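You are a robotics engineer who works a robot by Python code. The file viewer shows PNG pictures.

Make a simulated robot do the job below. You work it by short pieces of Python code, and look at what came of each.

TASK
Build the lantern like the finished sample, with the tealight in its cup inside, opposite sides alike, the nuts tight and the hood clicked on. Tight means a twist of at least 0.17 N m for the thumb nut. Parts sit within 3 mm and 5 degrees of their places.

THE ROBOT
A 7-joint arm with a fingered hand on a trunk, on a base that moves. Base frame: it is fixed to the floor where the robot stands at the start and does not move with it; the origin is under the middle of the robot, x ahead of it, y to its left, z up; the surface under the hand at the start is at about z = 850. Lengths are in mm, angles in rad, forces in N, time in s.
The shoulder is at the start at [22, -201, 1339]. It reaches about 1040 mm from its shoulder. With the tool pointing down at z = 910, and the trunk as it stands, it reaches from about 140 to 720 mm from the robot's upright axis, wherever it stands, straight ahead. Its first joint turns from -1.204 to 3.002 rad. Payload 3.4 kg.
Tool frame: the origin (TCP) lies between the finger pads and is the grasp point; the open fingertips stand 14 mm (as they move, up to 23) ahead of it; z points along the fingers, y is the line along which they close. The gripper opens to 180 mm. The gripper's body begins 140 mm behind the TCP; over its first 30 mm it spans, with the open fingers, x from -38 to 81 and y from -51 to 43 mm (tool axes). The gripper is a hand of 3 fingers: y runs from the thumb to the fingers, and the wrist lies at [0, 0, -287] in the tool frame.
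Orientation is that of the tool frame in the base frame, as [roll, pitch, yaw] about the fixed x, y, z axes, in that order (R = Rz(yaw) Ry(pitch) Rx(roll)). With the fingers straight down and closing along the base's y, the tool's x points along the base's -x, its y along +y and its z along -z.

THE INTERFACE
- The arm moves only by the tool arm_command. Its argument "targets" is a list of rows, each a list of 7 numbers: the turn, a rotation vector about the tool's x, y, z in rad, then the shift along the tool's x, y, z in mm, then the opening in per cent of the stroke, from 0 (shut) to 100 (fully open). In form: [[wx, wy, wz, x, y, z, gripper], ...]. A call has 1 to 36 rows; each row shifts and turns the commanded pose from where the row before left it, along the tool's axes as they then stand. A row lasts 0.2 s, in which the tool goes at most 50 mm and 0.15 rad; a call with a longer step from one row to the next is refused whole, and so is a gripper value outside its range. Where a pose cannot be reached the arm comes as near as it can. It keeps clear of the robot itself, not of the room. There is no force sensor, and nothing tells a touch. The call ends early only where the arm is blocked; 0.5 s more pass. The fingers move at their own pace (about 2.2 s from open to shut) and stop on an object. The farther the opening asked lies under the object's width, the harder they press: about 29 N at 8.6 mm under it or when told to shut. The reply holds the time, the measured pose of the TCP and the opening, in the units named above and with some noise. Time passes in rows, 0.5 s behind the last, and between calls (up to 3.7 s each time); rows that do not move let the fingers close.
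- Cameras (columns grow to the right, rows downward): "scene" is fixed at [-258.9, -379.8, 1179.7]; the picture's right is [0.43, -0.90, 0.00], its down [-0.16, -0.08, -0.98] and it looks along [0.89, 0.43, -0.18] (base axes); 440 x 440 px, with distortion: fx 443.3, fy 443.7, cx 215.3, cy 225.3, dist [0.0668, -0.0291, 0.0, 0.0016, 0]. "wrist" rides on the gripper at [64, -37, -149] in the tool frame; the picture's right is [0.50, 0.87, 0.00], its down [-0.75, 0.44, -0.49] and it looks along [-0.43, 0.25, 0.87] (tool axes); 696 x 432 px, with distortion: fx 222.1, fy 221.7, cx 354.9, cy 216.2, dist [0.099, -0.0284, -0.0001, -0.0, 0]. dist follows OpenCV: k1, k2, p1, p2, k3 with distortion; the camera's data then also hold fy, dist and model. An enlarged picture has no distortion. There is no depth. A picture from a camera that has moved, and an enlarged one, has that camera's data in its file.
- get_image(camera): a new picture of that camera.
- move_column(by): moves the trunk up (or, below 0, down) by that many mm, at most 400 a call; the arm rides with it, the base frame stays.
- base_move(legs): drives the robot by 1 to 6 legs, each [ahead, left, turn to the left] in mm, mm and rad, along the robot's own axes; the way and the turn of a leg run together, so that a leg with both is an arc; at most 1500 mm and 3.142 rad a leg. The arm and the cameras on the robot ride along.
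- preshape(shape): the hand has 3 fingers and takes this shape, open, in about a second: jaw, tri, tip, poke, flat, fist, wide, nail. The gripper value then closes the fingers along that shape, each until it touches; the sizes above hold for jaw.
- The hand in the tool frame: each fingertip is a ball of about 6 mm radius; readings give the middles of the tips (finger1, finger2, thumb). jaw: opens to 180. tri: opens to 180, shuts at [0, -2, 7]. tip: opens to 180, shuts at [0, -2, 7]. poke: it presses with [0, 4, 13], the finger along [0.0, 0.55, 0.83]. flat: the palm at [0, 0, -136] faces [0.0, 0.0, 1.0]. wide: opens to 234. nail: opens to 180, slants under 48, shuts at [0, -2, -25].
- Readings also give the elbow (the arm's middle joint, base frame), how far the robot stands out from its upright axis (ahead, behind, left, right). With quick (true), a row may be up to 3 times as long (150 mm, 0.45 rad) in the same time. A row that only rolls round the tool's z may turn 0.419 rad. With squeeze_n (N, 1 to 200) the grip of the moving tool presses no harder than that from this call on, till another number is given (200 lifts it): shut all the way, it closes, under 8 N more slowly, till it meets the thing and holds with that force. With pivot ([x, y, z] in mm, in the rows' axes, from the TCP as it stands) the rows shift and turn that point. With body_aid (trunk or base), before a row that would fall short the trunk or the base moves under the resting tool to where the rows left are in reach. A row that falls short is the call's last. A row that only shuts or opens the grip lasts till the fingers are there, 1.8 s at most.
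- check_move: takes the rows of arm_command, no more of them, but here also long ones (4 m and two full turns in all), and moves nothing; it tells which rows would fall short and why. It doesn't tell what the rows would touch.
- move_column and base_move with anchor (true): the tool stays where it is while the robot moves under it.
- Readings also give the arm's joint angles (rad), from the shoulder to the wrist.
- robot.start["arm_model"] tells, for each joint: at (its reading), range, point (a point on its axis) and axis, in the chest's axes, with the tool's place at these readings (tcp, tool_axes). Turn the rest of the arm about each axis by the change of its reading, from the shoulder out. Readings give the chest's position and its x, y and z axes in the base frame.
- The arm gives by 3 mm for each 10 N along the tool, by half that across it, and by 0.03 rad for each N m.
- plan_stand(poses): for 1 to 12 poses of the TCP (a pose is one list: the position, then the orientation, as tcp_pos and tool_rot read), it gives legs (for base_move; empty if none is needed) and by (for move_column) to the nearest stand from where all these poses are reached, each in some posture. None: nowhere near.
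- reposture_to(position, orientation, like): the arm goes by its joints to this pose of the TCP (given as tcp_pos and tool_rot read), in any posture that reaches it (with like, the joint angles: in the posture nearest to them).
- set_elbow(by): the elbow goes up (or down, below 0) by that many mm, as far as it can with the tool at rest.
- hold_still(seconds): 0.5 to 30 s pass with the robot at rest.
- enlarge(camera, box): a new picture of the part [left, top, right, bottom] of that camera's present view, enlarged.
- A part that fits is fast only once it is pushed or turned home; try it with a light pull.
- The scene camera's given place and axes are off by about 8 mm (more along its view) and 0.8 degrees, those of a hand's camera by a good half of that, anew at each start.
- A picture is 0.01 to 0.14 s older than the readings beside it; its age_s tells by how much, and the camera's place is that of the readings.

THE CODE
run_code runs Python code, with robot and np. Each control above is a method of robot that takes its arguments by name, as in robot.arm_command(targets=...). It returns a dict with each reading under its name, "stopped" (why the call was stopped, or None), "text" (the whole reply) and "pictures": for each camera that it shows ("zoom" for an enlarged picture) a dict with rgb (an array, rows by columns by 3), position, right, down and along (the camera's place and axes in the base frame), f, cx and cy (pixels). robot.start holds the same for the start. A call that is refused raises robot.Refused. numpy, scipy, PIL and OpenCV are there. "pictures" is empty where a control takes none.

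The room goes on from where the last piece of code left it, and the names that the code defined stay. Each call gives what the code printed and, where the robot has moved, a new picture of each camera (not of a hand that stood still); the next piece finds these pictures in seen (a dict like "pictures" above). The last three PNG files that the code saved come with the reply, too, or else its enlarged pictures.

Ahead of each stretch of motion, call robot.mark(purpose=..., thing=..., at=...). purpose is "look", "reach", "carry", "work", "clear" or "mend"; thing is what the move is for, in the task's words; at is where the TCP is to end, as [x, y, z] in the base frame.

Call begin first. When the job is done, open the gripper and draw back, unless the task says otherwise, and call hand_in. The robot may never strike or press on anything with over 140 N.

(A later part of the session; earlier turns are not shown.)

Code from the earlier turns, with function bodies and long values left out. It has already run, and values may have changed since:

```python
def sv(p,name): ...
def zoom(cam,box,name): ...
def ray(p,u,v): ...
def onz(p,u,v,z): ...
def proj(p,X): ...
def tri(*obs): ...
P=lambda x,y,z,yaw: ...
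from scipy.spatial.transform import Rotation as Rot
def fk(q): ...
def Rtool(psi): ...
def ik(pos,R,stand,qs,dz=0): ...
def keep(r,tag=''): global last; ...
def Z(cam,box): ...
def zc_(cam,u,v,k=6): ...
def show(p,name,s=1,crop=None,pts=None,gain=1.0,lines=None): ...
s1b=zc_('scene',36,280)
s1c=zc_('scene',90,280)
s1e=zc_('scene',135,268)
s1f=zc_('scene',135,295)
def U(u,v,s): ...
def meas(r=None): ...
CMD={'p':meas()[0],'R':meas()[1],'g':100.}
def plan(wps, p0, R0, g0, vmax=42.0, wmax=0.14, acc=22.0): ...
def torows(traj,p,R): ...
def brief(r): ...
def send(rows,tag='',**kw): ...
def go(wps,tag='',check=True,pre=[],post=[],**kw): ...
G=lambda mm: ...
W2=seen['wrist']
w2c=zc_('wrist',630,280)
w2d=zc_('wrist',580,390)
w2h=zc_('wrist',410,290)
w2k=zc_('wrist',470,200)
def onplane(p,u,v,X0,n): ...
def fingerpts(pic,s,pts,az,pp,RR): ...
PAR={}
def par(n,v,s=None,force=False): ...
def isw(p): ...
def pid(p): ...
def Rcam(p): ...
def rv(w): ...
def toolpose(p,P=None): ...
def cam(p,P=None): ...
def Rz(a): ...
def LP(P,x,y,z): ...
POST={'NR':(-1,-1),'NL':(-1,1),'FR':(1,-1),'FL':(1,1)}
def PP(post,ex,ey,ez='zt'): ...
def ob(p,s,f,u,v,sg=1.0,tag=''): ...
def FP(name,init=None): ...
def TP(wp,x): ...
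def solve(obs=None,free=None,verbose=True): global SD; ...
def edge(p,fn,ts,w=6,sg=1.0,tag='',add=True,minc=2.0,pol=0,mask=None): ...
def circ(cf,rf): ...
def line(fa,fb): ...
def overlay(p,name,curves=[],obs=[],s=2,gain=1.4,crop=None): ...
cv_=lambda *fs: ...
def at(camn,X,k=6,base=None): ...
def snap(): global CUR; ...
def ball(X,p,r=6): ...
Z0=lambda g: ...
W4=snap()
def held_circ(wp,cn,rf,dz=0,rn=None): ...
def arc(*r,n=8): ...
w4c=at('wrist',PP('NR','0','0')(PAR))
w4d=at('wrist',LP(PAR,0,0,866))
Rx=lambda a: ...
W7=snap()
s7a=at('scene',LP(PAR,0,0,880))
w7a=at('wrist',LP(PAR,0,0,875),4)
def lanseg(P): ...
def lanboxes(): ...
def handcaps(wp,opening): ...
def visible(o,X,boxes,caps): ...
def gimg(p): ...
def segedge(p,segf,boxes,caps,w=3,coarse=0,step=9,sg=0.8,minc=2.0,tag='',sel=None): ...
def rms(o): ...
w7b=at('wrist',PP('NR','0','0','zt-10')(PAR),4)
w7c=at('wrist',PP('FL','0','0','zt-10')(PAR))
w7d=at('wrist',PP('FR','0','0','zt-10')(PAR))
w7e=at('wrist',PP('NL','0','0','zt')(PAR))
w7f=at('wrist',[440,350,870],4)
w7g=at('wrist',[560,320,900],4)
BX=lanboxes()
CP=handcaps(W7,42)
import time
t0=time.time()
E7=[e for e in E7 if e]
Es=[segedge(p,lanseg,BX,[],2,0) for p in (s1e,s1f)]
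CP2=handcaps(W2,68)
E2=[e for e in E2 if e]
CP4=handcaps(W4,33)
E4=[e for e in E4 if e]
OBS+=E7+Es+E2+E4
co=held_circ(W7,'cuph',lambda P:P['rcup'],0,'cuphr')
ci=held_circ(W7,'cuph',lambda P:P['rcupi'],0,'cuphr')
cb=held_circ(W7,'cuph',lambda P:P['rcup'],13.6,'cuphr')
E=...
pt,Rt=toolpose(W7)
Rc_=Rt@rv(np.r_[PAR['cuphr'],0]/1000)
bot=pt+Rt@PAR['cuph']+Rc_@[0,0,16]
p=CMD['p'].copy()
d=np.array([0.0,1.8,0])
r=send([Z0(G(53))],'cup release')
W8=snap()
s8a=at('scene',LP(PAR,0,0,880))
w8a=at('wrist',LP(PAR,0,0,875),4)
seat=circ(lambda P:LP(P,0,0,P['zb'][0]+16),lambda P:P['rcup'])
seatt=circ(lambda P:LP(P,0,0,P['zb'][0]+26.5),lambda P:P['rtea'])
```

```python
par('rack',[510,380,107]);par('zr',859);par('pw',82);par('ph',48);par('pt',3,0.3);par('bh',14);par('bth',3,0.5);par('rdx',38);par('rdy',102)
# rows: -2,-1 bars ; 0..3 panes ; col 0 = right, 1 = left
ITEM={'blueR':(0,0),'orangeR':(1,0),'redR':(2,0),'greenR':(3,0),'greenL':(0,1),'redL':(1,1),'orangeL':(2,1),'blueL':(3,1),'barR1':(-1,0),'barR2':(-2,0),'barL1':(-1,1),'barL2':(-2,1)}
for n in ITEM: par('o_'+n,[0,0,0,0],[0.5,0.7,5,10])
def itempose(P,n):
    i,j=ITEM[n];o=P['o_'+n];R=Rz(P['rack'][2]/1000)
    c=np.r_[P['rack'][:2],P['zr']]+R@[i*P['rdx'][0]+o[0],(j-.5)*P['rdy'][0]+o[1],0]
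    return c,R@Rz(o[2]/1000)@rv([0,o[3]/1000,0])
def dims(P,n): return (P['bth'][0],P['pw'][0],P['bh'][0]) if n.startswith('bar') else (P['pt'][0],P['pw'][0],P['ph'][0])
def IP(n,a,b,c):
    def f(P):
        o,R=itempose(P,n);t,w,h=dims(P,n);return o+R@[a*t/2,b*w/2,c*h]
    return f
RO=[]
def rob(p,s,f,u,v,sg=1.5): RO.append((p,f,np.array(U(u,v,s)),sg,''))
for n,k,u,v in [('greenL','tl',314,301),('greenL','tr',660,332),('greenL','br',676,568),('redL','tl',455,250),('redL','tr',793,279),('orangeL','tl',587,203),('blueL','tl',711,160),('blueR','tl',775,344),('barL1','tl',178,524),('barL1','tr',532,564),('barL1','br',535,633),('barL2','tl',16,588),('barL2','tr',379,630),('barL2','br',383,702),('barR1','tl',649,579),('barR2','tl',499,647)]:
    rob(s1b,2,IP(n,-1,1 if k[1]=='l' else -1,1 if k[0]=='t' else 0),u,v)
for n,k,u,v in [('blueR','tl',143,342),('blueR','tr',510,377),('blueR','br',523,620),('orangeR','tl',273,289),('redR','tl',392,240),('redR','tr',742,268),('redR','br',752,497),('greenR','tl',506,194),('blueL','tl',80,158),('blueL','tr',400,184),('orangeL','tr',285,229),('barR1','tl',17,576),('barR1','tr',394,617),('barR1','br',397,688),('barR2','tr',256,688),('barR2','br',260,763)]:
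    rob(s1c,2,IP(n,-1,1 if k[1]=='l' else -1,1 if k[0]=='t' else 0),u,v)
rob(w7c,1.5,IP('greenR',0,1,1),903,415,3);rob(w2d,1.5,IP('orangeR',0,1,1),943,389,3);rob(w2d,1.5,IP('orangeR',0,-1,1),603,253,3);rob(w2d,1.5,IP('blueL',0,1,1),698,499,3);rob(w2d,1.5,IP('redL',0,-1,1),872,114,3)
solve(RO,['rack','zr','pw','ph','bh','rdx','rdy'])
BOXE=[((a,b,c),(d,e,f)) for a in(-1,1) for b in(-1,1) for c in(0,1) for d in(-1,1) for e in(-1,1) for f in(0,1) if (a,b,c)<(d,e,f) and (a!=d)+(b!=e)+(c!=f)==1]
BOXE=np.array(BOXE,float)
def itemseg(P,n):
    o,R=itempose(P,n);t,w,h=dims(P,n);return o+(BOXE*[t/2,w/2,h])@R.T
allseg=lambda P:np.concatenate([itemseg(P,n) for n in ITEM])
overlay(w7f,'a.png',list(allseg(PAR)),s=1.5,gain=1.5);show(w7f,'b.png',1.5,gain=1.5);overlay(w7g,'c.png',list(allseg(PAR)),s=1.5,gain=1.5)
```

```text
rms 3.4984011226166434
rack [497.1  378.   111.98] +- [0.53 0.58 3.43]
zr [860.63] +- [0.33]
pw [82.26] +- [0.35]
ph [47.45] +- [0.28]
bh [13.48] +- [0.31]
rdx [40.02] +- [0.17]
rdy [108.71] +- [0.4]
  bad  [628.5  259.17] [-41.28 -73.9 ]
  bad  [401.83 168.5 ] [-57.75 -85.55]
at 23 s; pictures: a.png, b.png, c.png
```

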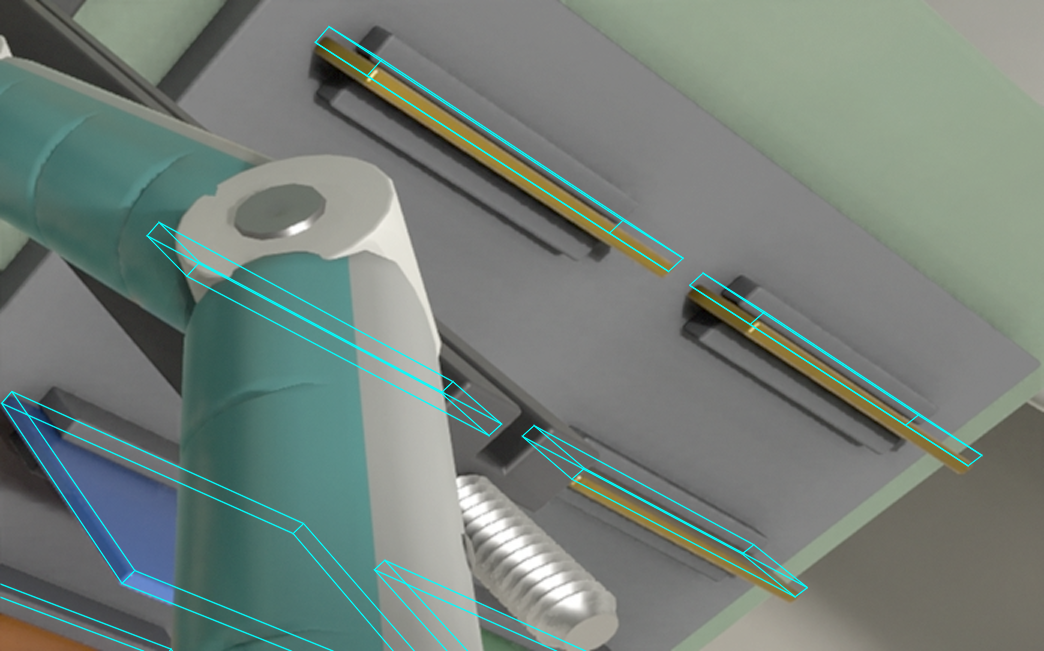

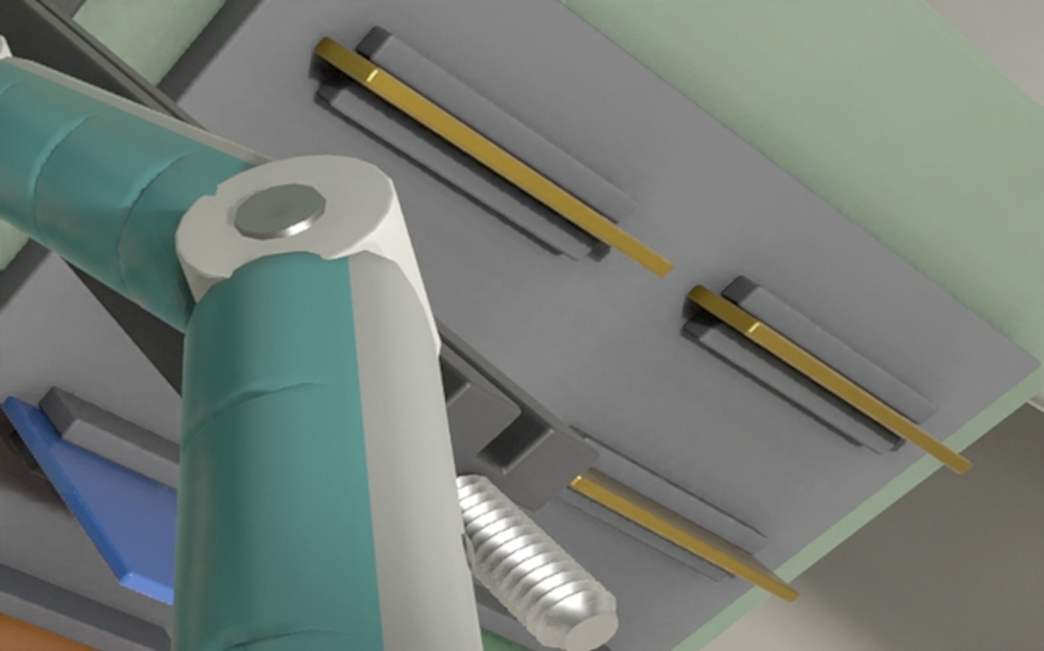

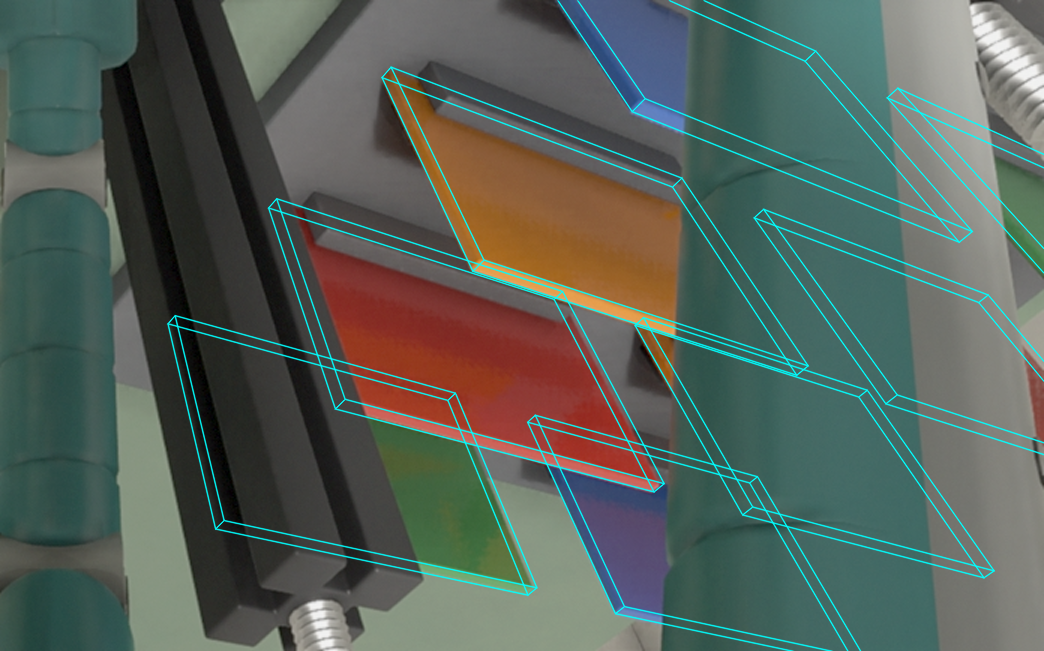

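```python
RO=[o for o in RO if not(o[0] is w2d and o[2][0] in (U(943,389,1.5)[0],U(603,253,1.5)[0]))]
rob(w2d,1.5,IP('orangeL',0,1,1),943,389,3);rob(w2d,1.5,IP('orangeL',0,-1,1),603,253,3)
for n,u,v,u2,v2 in [('barR2',372,75,668,269),('barL2',754,327,967,468),('barL1',577,481,794,596)]:
    rob(w7f,1.5,IP(n,0,-1,1),u,v,2);rob(w7f,1.5,IP(n,0,1,1),u2,v2,2)
rob(w7f,1.5,IP('blueR',0,-1,1),126,577,2);rob(w7g,1.5,IP('orangeR',0,-1,1),478,267,2);rob(w7g,1.5,IP('redR',0,1,1),657,486,2);rob(w7g,1.5,IP('blueL',0,-1,1),620,609,2)
RN=['rack','zr','pw','ph','bh','rdx','rdy']+['o_'+n for n in ITEM]
solve(RO,RN)
def localize(Wp,opening,pics,extra_boxes=[],extra_caps=[],coarse=14,verbose=True):
    BX=lanboxes()+extra_boxes;CP=handcaps(Wp,opening)+extra_caps
    E=[e for e in [segedge(p,lanseg,BX,CP,3,coarse,sg=1.5) for p in pics] if e];solve(E,[pid(Wp)],False)
    for w in (4,2.5):
        E=[e for e in [segedge(p,lanseg,BX,CP,w,0,sg=1.5) for p in pics] if e];solve(E,[pid(Wp)],False)
    if verbose: print('loc',PAR[pid(Wp)],[rms(e) for e in E])
    return E
w8=[at('wrist',PP(k,'0','0','zt-10')(PAR),4) for k in ('NR','FL','FR','NL')]
E8=localize(W8,52,w8)
print(toolpose(W8)[0]-toolpose(W7)[0],Rot.from_matrix(toolpose(W8)[1]@toolpose(W7)[1].T).as_rotvec()*1000)
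print(toolpose(W8)[0]-CMD['p'])
```

```text
rms 0.29752047586156993
rack [497.96 378.88 108.86] +- [0.26 0.33 2.49]
zr [860.21] +- [0.24]
pw [82.36] +- [0.28]
ph [47.45] +- [0.26]
bh [13.43] +- [0.28]
rdx [39.8] +- [0.14]
rdy [109.34] +- [0.51]
o_blueR [-0.09 -0.05 -0.96  0.47] +- [0.4  0.43 4.39 7.93]
o_orangeR [ 0.07  0.11 -0.33  1.32] +- [0.43 0.49 4.7  8.7 ]
o_redR [-0.04 -0.07  0.79  0.59] +- [0.43 0.47 4.62 8.53]
o_greenR [-0.   -0.11  0.02 -0.13] +- [0.45 0.54 4.92 9.12]
o_greenL [-0.03 -0.09  1.12  0.4 ] +- [0.43 0.49 4.63 8.63]
o_redL [ 0.06 -0.1   1.29  1.22] +- [0.42 0.5  4.61 8.56]
o_orangeL [ 0.   -0.13  1.45  0.08] +- [0.42 0.5  4.41 8.59]
o_blueL [-0.01 -0.23  0.62 -0.25] +- [0.44 0.5  4.47 8.86]
o_barR1 [-0.02  0.02  0.93  0.02] +- [0.42 0.47 4.49 9.81]
o_barR2 [-0.04  0.11  0.65 -0.09] +- [0.37 0.44 4.   9.74]
o_barL1 [0.05 0.17 0.48 0.55] +- [0.36 0.47 4.21 9.74]
o_barL2 [0.04 0.38 0.54 0.5 ] +- [0.38 0.48 4.08 9.75]
loc [ 0.05 -0.19  0.87  0.98 -2.41  0.43] [(181, 0.71), (73, 0.56), (15, 0.53), (30, 0.63)]
[ -0.01   2.01 -13.22] [ 0.16 -0.68 -0.26]
[-2.42 -0.45  0.43]
at 23 s; pictures: 124_zoom.png, 125_zoom.png, 126_zoom.png
```

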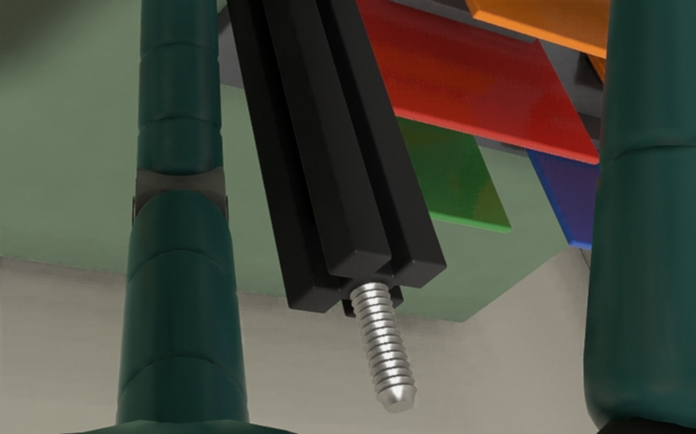

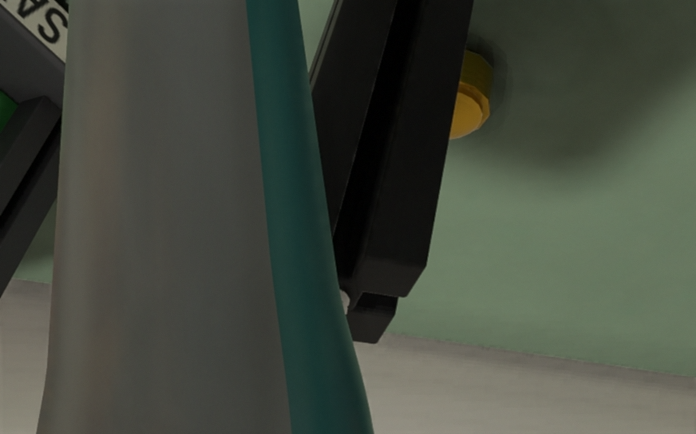

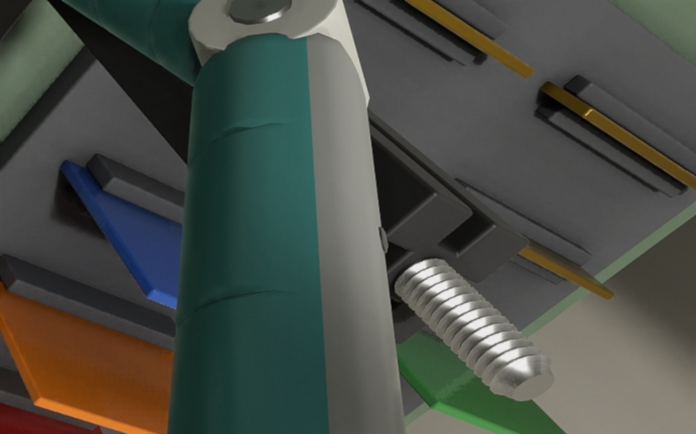

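```python
OBS+=RO+E8
yawR=PAR['rack'][2]/1000;yawL=PAR['lan'][2]/1000
BIAS=np.array([1.2,0.8,-0.5])
def above(n,sgn,yo=4.0):
    o,R=itempose(PAR,n);Rt=Rtool(yawR+sgn*np.pi/2);h=dims(PAR,n)[2]
    return o+[0,0,h]+Rt[:,1]*yo,Rt
top,Rg=above('greenL',+1)
robot.mark(purpose='reach',thing='green pane',at=(top+[0,0,-4]).round(1).tolist())
p=CMD['p'].copy()
r=go([dict(p=p+[0,-0.8,25],v=18,r=5),dict(p=p+[0,-0.8,128],v=32,r=6),dict(p=p+[0,8,150],r=14),dict(p=np.r_[top[:2]+BIAS[:2],1020],R=Rg,g=G(30),r=60),dict(p=top+BIAS+[0,0,24],v=30)],'pre greenL');print(r['fingertips'])
W9=snap();L9=last
w9a=at('wrist',top,3);w9b=at('wrist',top+[0,0,10],6);s9a=at('scene',top+[0,0,10]);s9b=at('scene',LP(PAR,0,0,880))
overlay(w9a,'a.png',list(allseg(PAR)),s=1.5);show(s9a,'b.png',2,gain=1.3);overlay(s9b,'c.png',cv_(seat,seatt),gain=1.5)
```

```text
t 27.4 tcp [487.7 432.5 931.9] err [-1.52 -1.    0.74] rot err mrad [-2.81 -1.91 -0.06] open 29.4 stopped None q [1.272, 0.072, -1.553, 1.665, 1.264, -1.6, -1.464]
[[17.8, 10.8, 7.4], [-19.8, 9.8, 7.1], [-0.4, -22.2, 8.0]]
at 27 s; pictures: scene, wrist, a.png, b.png, c.png
```

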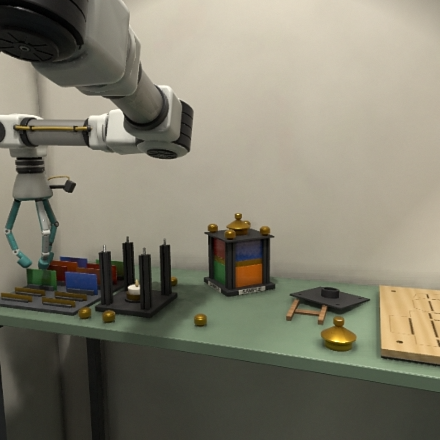

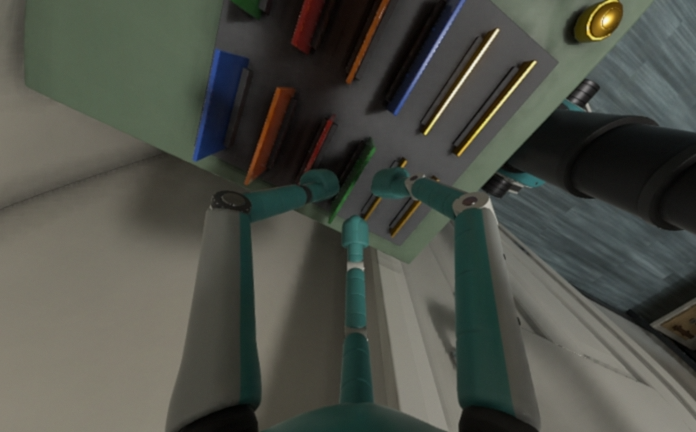

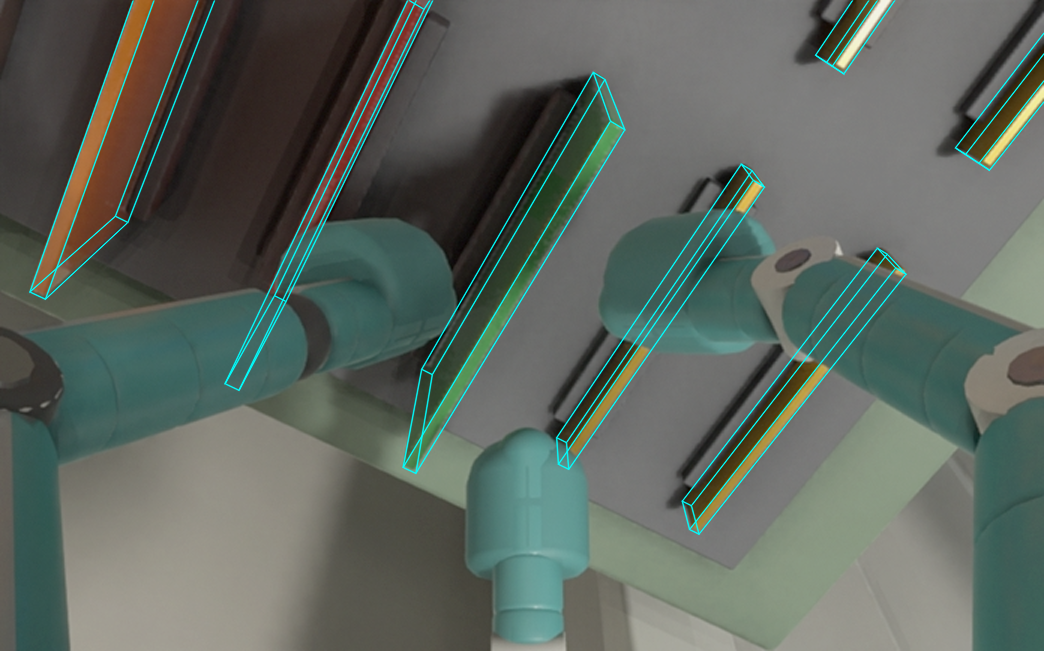

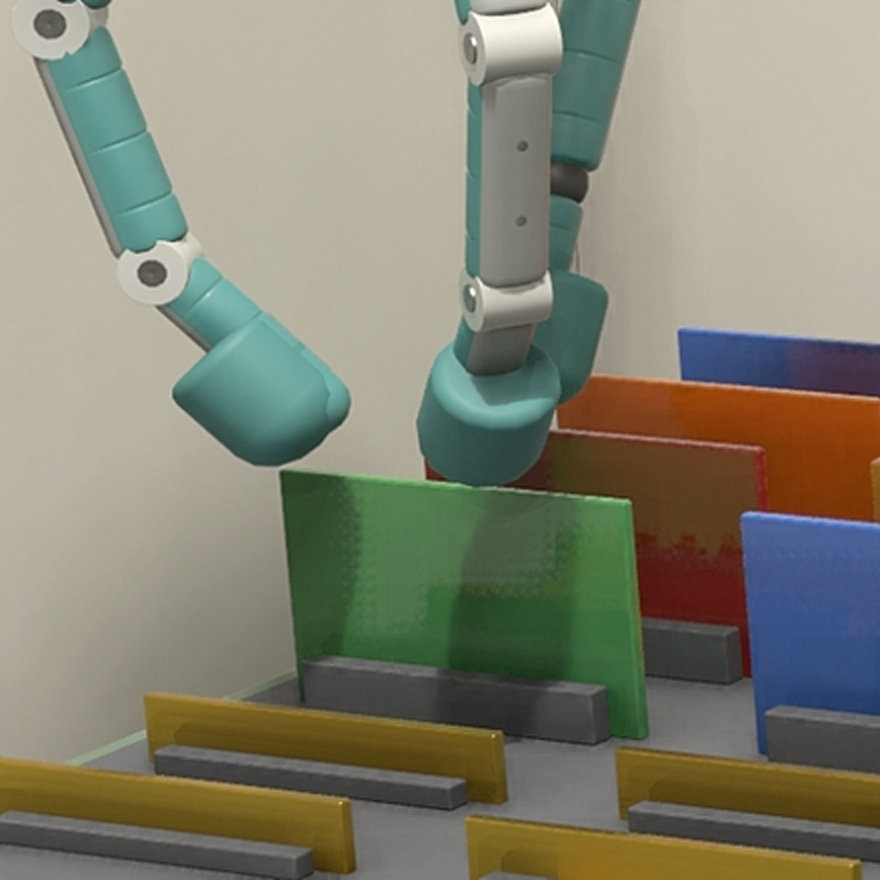

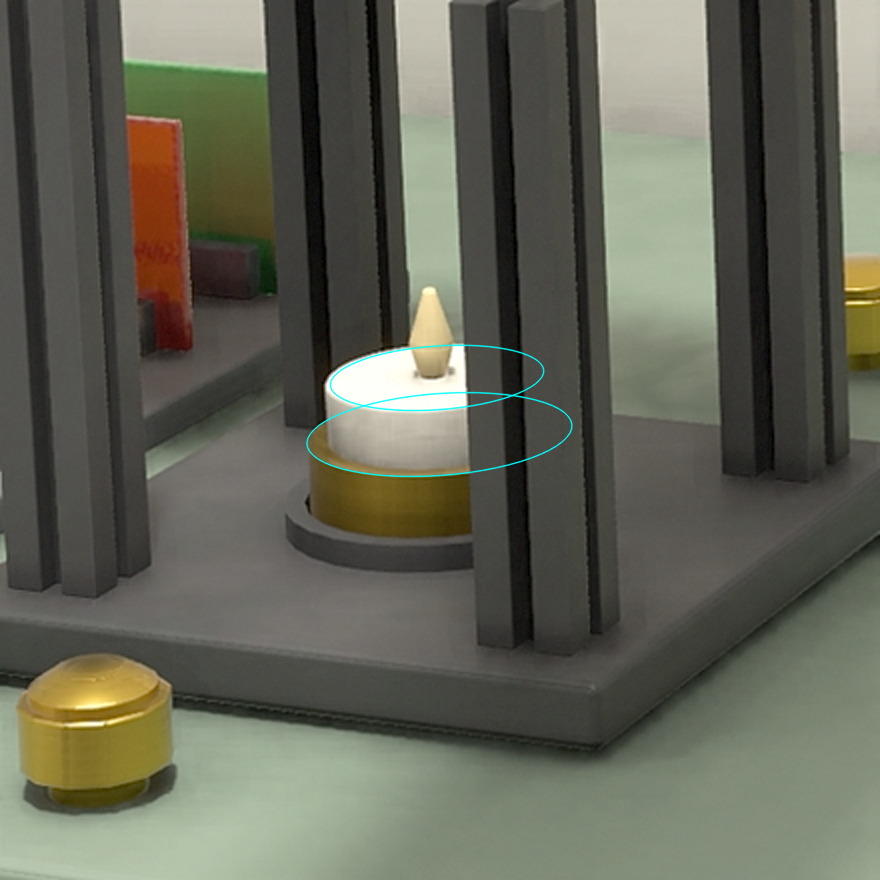

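```python
PRESENT=list(ITEM)
def rackboxes(skip=()):
    B=[]
    for n in ITEM:
        o,R=itempose(PAR,n);t,w,h=dims(PAR,n);hr=5.3 if n.startswith('bar') else 10.3
        if n in PRESENT and n not in skip: B.append((o+R@[0,0,h/2],R,np.array([t/2,w/2,h/2])-0.15))
        for s in(-1,1): B.append((o+R@[s*5,0,hr/2],R,np.array([3,35,hr/2])))
    return B
def locrack(Wp,opening,pics,coarse=10,skip=()):
    names=[n for n in PRESENT if n not in skip];sf=lambda P:np.concatenate([itemseg(P,n) for n in names])
    BX=rackboxes(skip)+lanboxes();CP=handcaps(Wp,opening)
    for w,c in ((3,coarse),(3,0),(2,0)):
        E=[e for e in [segedge(p,sf,BX,CP,w,c,sg=1.5,step=14) for p in pics] if e];solve(E,[pid(Wp)],False)
    print('loc',PAR[pid(Wp)],[rms(e) for e in E]);return E
w9c=zc_('wrist',440,70,3);w9d=zc_('wrist',270,90,3)
E9=locrack(W9,29,[w9a,w9c,w9d]);OBS+=E9
pt,Rt=toolpose(W9);top=above('greenL',1,0)[0];print('pane top in tool',Rt.T@(top-pt),'tool err',pt-CMD['p'],Rot.from_matrix(Rt@CMD['R'].T).as_rotvec()*1000)
tgt=top+Rg[:,1]*3.0+[0,0,-12+7.3];d=tgt-pt;print(d)
p=CMD['p'].copy()
r=go([dict(p=p+d*[1,1,0.3],v=12,r=3),dict(p=p+d,v=12,g=G(26))],'grip greenL',post=[Z0(0)],squeeze_n=10);print(r['fingertips'])
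W10=snap();L10=last;w10a=at('wrist',top,3);w10b=at('wrist',top-[0,0,10],6);s10a=at('scene',top)
overlay(w10a,'a.png',list(itemseg(PAR,'greenL')),s=1.5);show(w10b,'b.png',1.5,gain=1.3);overlay(s10a,'c.png',list(itemseg(PAR,'greenL')))
```

```text
loc [-0.2   0.11  0.36  0.63 -1.7   0.35] [(141, 0.44), (126, 1.07), (143, 0.32)]
pane top in tool [-1.31 -4.57 24.43] tool err [-1.66 -2.02  0.93] [-6.16 -1.58  0.82]
[  1.45   1.33 -29.13]
t 29.8 tcp [490.  434.3 902.3] err [-0.67 -0.53  0.27] rot err mrad [-3.7  -3.   -4.06] open 1.5 stopped None q [1.234, 0.065, -1.587, 1.625, 1.223, -1.559, -1.485]
[[6.2, 3.8, 7.0], [-4.5, 3.7, 7.0], [0.3, -8.2, 6.8]]
at 30 s; pictures: scene, wrist, a.png, b.png, c.png
```

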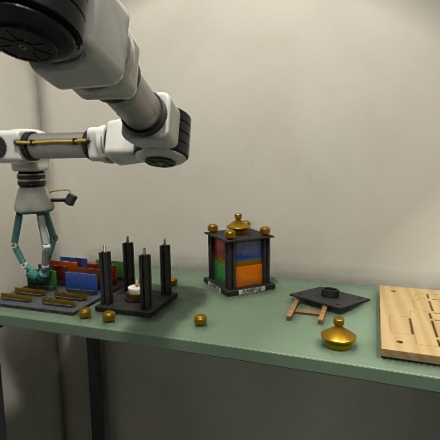

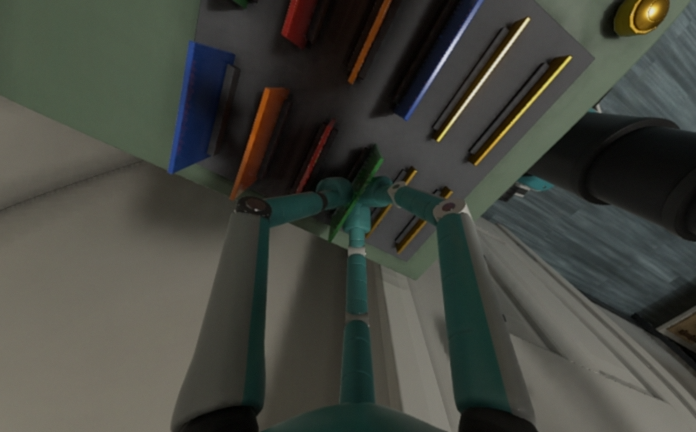

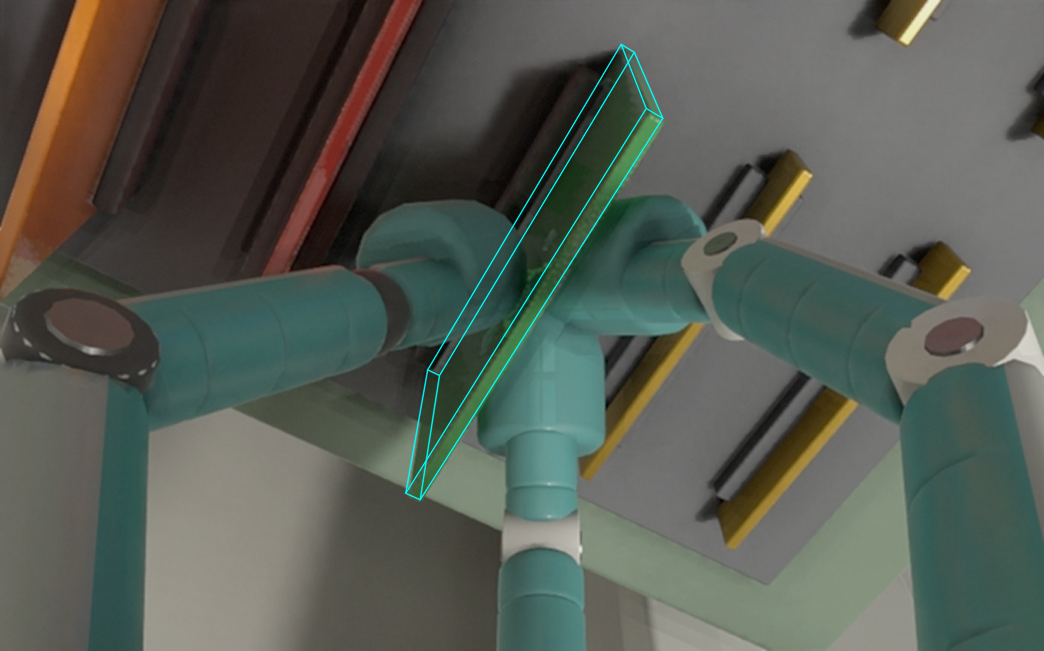

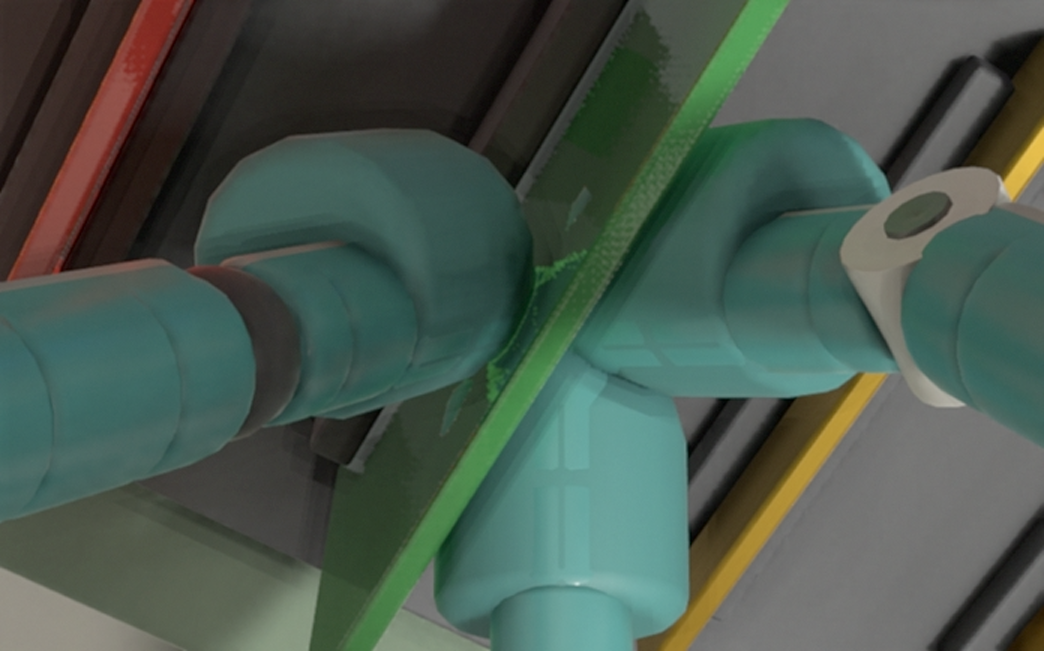

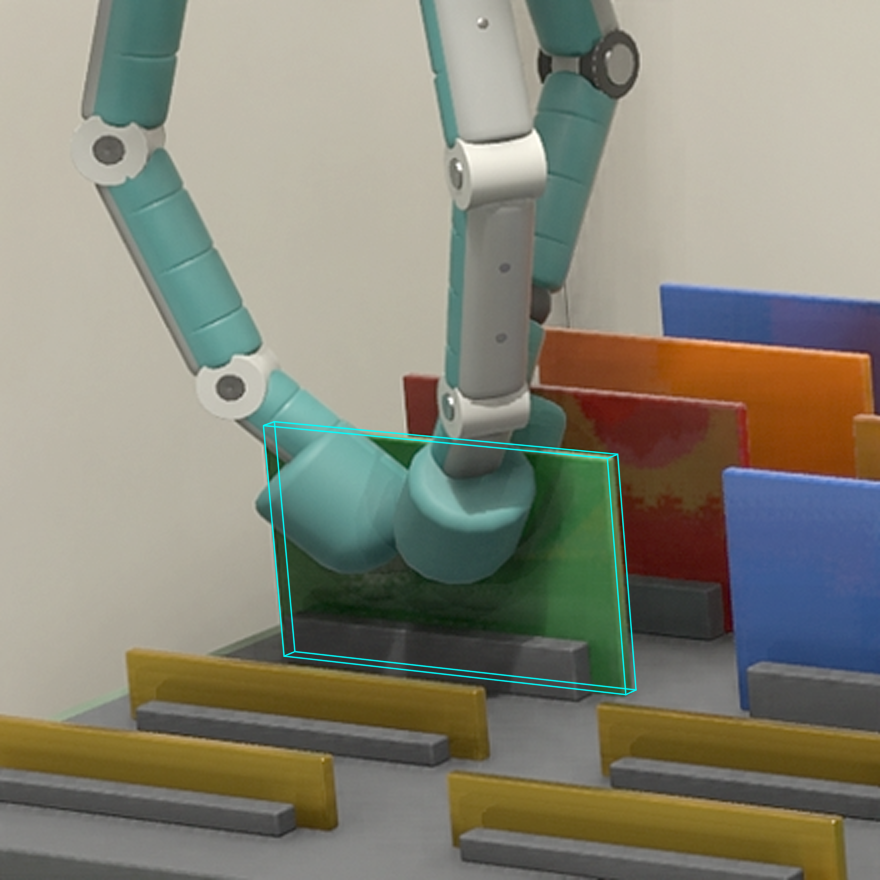

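```python
def plate(Wp,P,hn):
    pt,Rt=toolpose(Wp,P);h=P[hn];return pt+Rt@h[:3],Rt@rv(h[3:]/1000)
def pdims(P,bar): return (P['pw'][0],P['pt'][0],P['bh'][0] if bar else P['ph'][0])
def plateseg(Wp,hn,bar):
    def f(P):
        o,R=plate(Wp,P,hn);w,t,h=pdims(P,bar);return o+(BOXE*[w/2,t/2,h])@R.T
    return f
def platebox(Wp,hn,bar):
    o,R=plate(Wp,PAR,hn);w,t,h=pdims(PAR,bar);return (o+R@[0,0,h/2],R,np.array([w/2,t/2,h/2])-0.15)
def fitplate(Wp,hn,bar,pics,boxes,sched=((3,10),(4,0),(2.5,0),(2,0)),opening=1.5,verbose=True):
    CP=handcaps(Wp,opening)
    for w,c in sched:
        E=[e for e in [segedge(p,plateseg(Wp,hn,bar),boxes+[platebox(Wp,hn,bar)],CP,w if isw(p) else max(1.5,w*0.6),c if isw(p) else c//2,sg=1.2 if isw(p) else 0.8,step=12) for p in pics] if e];solve(E,[hn],False)
    if verbose: print('held',PAR[hn],'+-',SD[hn],[rms(e) for e in E])
    return E
w10c=zc_('wrist',440,70,3);w10d=zc_('wrist',270,110,3)
E10=locrack(W10,1.5,[w10a,w10c,w10d],skip=('greenL',))
HS=[2,1,2,40,20,20]
pt,Rt=toolpose(W10);par('h10',np.r_[Rt.T@(top-pt),0,0,0],HS,force=True);print(PAR['h10'])
E=fitplate(W10,'h10',False,[w10a,w10b,s10a],rackboxes(('greenL',)))
print('tool err',pt-CMD['p'],Rot.from_matrix(Rt@CMD['R'].T).as_rotvec()*1000)
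SIDE={'left':0,'near':np.pi/2,'far':-np.pi/2,'right':-np.pi}
def slotframe(side,z):
    R=Rtool(PAR['lan'][2]/1000+SIDE[side]);return np.r_[PAR['lan'][:2],z]+R[:,1]*PAR['a'][0],R
def tcp_for(side,zbot,h,bar):
    c,R=slotframe(side,zbot);Rt=R@rv(h[3:]/1000).T
    return c-R@[0,0,pdims(PAR,bar)[2]]-Rt@h[:3],Rt
PRESENT.remove('greenL')
h=PAR['h10'].copy();h[3:]=0
pT,RT=tcp_for('left',995,h,False);print(pT)
robot.mark(purpose='carry',thing='green pane',at=tcp_for('left',866,h,False)[0].round(1).tolist())
p=CMD['p'].copy();pT=pT+BIAS
r=go([dict(p=p+[0,0,20],v=14,r=4),dict(p=p+[0,0,90],r=25),dict(p=np.r_[0.75*p[:2]+0.25*pT[:2],pT[2]+22],R=Rtool(yawR+1.2),r=40),dict(p=pT+[0,0,20],R=RT,r=10),dict(p=pT,v=10)],'over left');print(r['fingertips'])
```

```text
loc [ 0.17 -0.28 -0.1   0.09  0.66  0.61] [(79, 0.65), (111, 1.56), (138, 0.83)]
[-0.24 -2.61 -5.61  0.    0.    0.  ]
held [-0.52 -1.97 -5.15  1.76  0.22  1.91] +- [0.14 0.07 0.16 3.75 4.2  1.8 ] [(34, 0.59), (23, 0.74), (31, 0.79)]
tool err [-1.24 -2.25  0.01] [-4.96 -1.12  0.7 ]
[ 504.57  222.72 1037.3 ]
t 34.0 tcp [ 505.6  223.  1037.7] err [-0.17 -0.52  0.9 ] rot err mrad [-5.35 -2.58 -1.96] open 2.1 stopped None q [1.347, 0.602, -1.36, 2.176, 1.457, -1.751, 0.065]
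[[5.1, 3.9, 6.6], [-3.8, 4.9, 6.5], [0.1, -7.0, 7.5]]
at 34 s; pictures: scene, wrist, 146_zoom.png, 147_zoom.png
```

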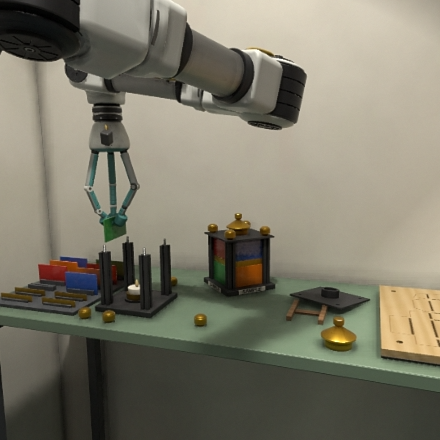

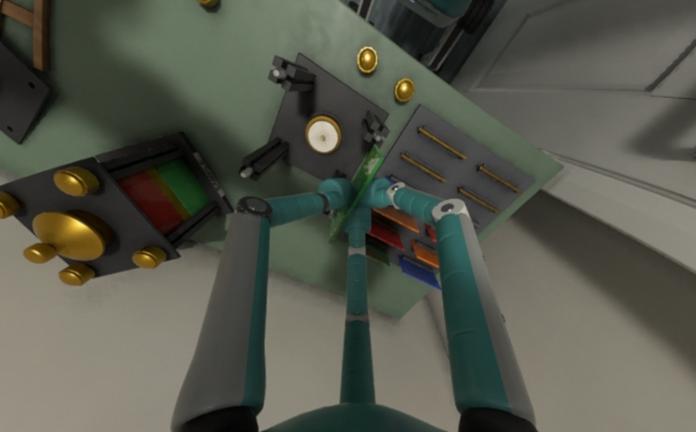

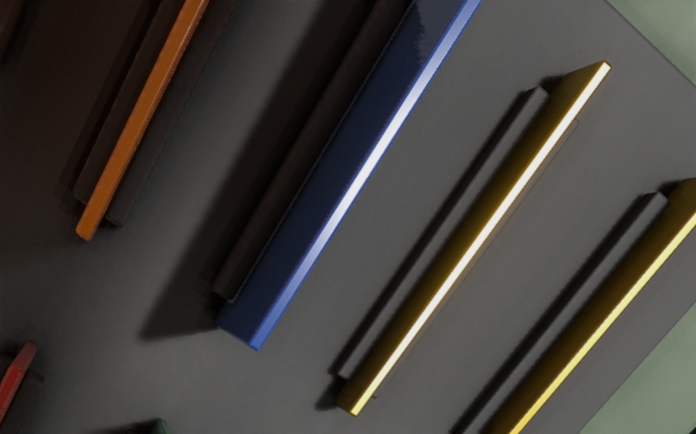

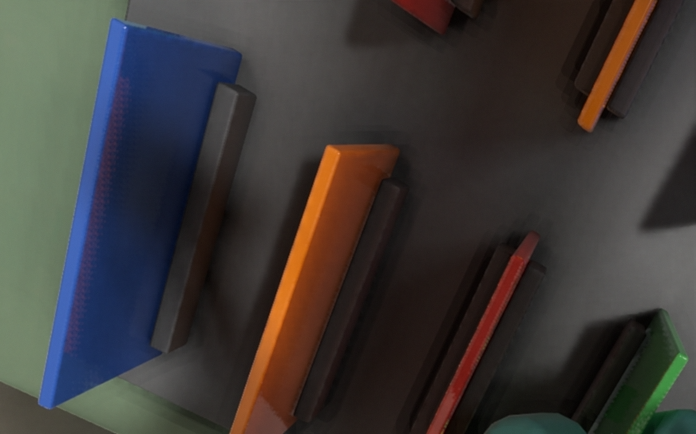

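```python
OBS+=E10
STATE={}
def measure(side,hprev,bar,show_=True,coarse=True):
    Wp=snap();hn='h_'+pid(Wp);par(hn,hprev,HS,force=True)
    o,R=plate(Wp,PAR,hn);w,t,h=pdims(PAR,bar)
    cA=o+R@[w/2,0,h];cB=o+R@[-w/2,0,h]
    wa=at('wrist',o+R@[w/2-6,0,h*0.6]);wb=at('wrist',o+R@[-w/2+6,0,h*0.5]);sa=at('scene',o+R@[0,0,h-5])
    posts=[at('wrist',PP(k,'0','0','zt-25')(PAR),5) for k in POST]
    pb=[platebox(Wp,hn,bar)];pb=[(pb[0][0],pb[0][1],pb[0][2]+1.5)]+placedboxes()
    EL=localize(Wp,1.5,posts,pb,coarse=12)
    EP=fitplate(Wp,hn,bar,[wa,wb,sa],lanboxes(),sched=((3,8),(4,0),(2.5,0),(2,0)) if coarse else ((3,0),(2,0)))
    STATE.update(W=Wp,hn=hn,bar=bar,side=side,EL=EL,EP=EP,pics=(wa,wb,sa),posts=posts)
    report()
    if show_: showfit()
PLACED=[]
def placedboxes():
    B=[]
    for side,z0,z1 in PLACED:
        c,R=slotframe(side,(z0+z1)/2);B.append((c,R,np.array([41.2,2,(z1-z0)/2])))
    return B
def report():
    Wp,hn,bar,side=[STATE[k] for k in('W','hn','bar','side')]
    o,R=plate(Wp,PAR,hn);w,t,h=pdims(PAR,bar);c,Rs=slotframe(side,PAR['ztop'][0])
    pt,Rt=toolpose(Wp)
    print('tool err',pt-CMD['p'],Rot.from_matrix(Rt@CMD['R'].T).as_rotvec()*1000)
    print('corner A',Rs.T@(o+R@[w/2,0,h]-c)-[w/2,0,0],'corner B',Rs.T@(o+R@[-w/2,0,h]-c)+[w/2,0,0],'rot',Rot.from_matrix(Rs.T@R).as_rotvec()*1000)
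def showfit():
    wa,wb,sa=STATE['pics'];S=list(plateseg(STATE['W'],STATE['hn'],STATE['bar'])(PAR));T=[s for s in lanseg(PAR) if s[0,2]>970 and s[1,2]>970]
    overlay(wa,'a.png',S+T,STATE['EP'],s=1.5,gain=1.6);overlay(wb,'b.png',S+T,STATE['EP'],s=1.5,gain=1.6);overlay(sa,'c.png',S,STATE['EP'],gain=1.4)
t0=time.time();measure('left',PAR['h10'],False);print(time.time()-t0)
```

```text
loc [ 0.05  0.14 -0.27 -0.98  0.02  0.46] [(147, 0.41), (110, 0.36), (136, 0.34), (41, 0.33)]
held [ -0.21  -1.76  -6.16 -10.36 -29.1   -8.44] +- [0.09 0.06 0.11 2.27 2.72 1.37] [(27, 0.32), (27, 0.29), (44, 0.3)]
tool err [-1.74 -0.27  0.77] [-6.25 -0.71 -1.53]
corner A [ -0.6    0.75 -18.62] corner B [ -0.56   1.32 -21.02] rot [ -4.05 -29.12  -7.  ]
16.090736150741577
at 34 s; pictures: a.png, b.png, c.png
```

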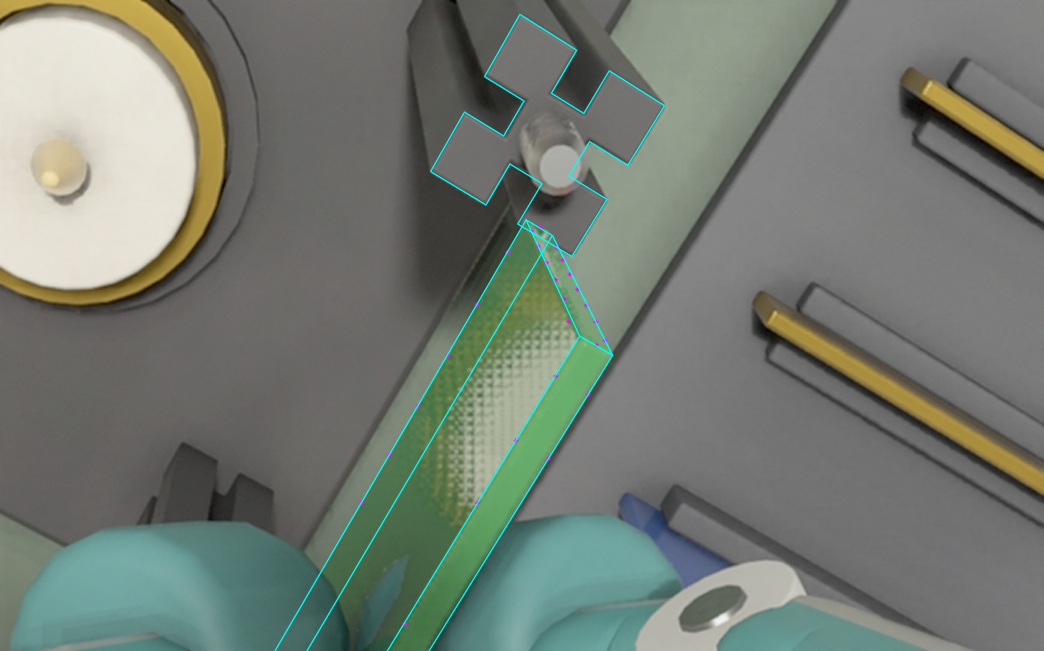

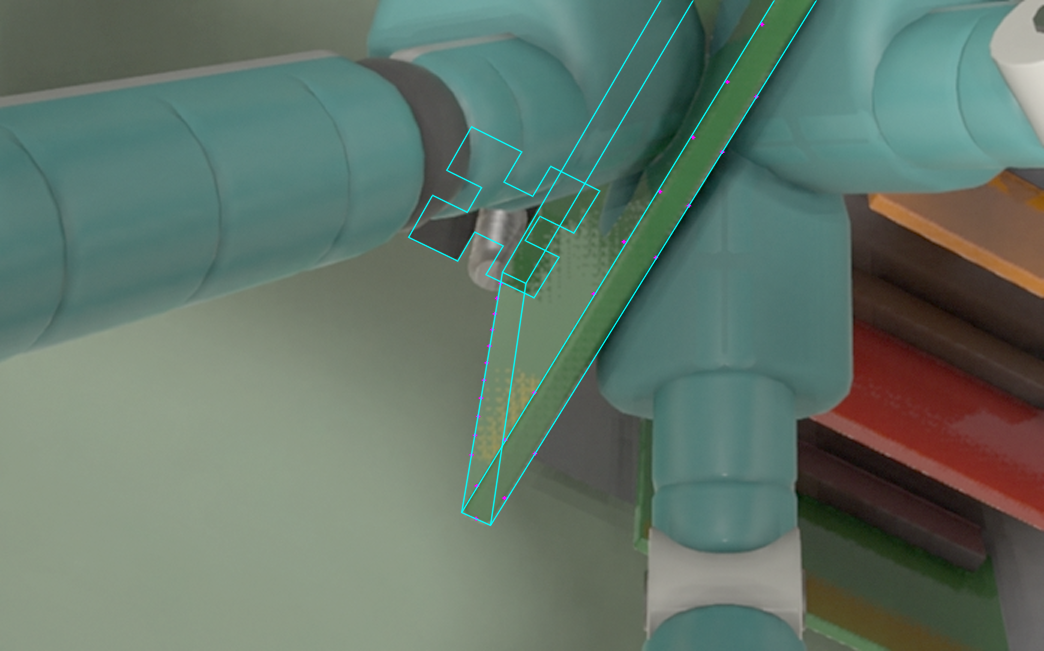

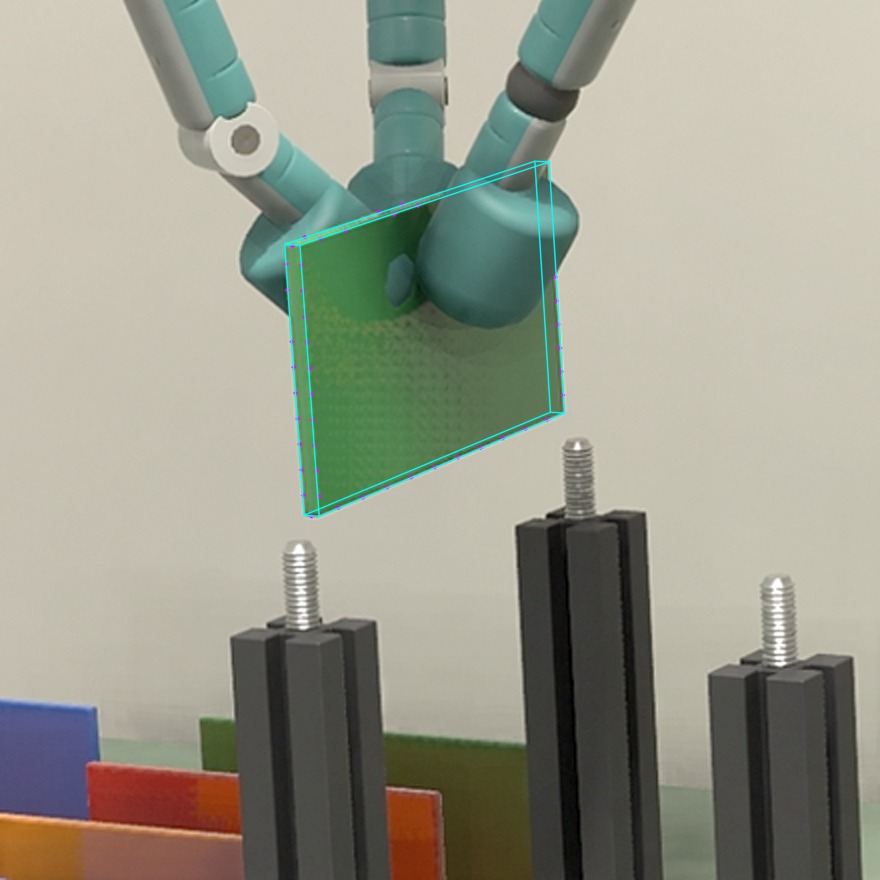

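```python
def aligned(zbot):
    Wp,hn,bar,side=[STATE[k] for k in('W','hn','bar','side')]
    o,R=plate(Wp,PAR,hn);w,t,h=pdims(PAR,bar);c,Rs=slotframe(side,zbot);pt,Rt=toolpose(Wp)
    D=Rs@R.T;b=o+R@[0,0,h];pn=c+D@(pt-b)
    return CMD['p']+pn-pt,D@CMD['R']
OBS+=STATE['EL']
zt=PAR['ztop'][0]
p1,R1=aligned(zt+13);p2_,_=aligned(zt+2.5)
r=go([dict(p=p1,R=R1,v=6,r=2),dict(p=p2_,v=7)],'mouth')
measure('left',PAR[STATE['hn']],False,coarse=False)
```

```text
t 35.2 tcp [ 507.5  221.  1021. ] err [ 1.01 -1.73  1.5 ] rot err mrad [-4.41 -0.54 -2.76] open 2.1 stopped None q [1.323, 0.6, -1.374, 2.143, 1.449, -1.735, 0.044]
loc [-0.52  0.45 -0.04 -1.86 -1.11 -0.65] [(161, 0.42), (104, 0.45), (144, 0.35), (21, 0.41)]
held [ -0.23  -1.72  -5.99  -9.72 -28.73  -9.29] +- [0.09 0.06 0.11 2.3  2.74 1.36] [(26, 0.43), (28, 0.29), (41, 0.37)]
tool err [-0.39 -0.69  0.73] [-4.05 -0.79 -2.65]
corner A [-1.31 -0.44 -2.29] corner B [-1.31 -0.48 -2.29] rot [-1.59  0.02  0.45]
at 35 s; pictures: scene, wrist, a.png, b.png, c.png
```

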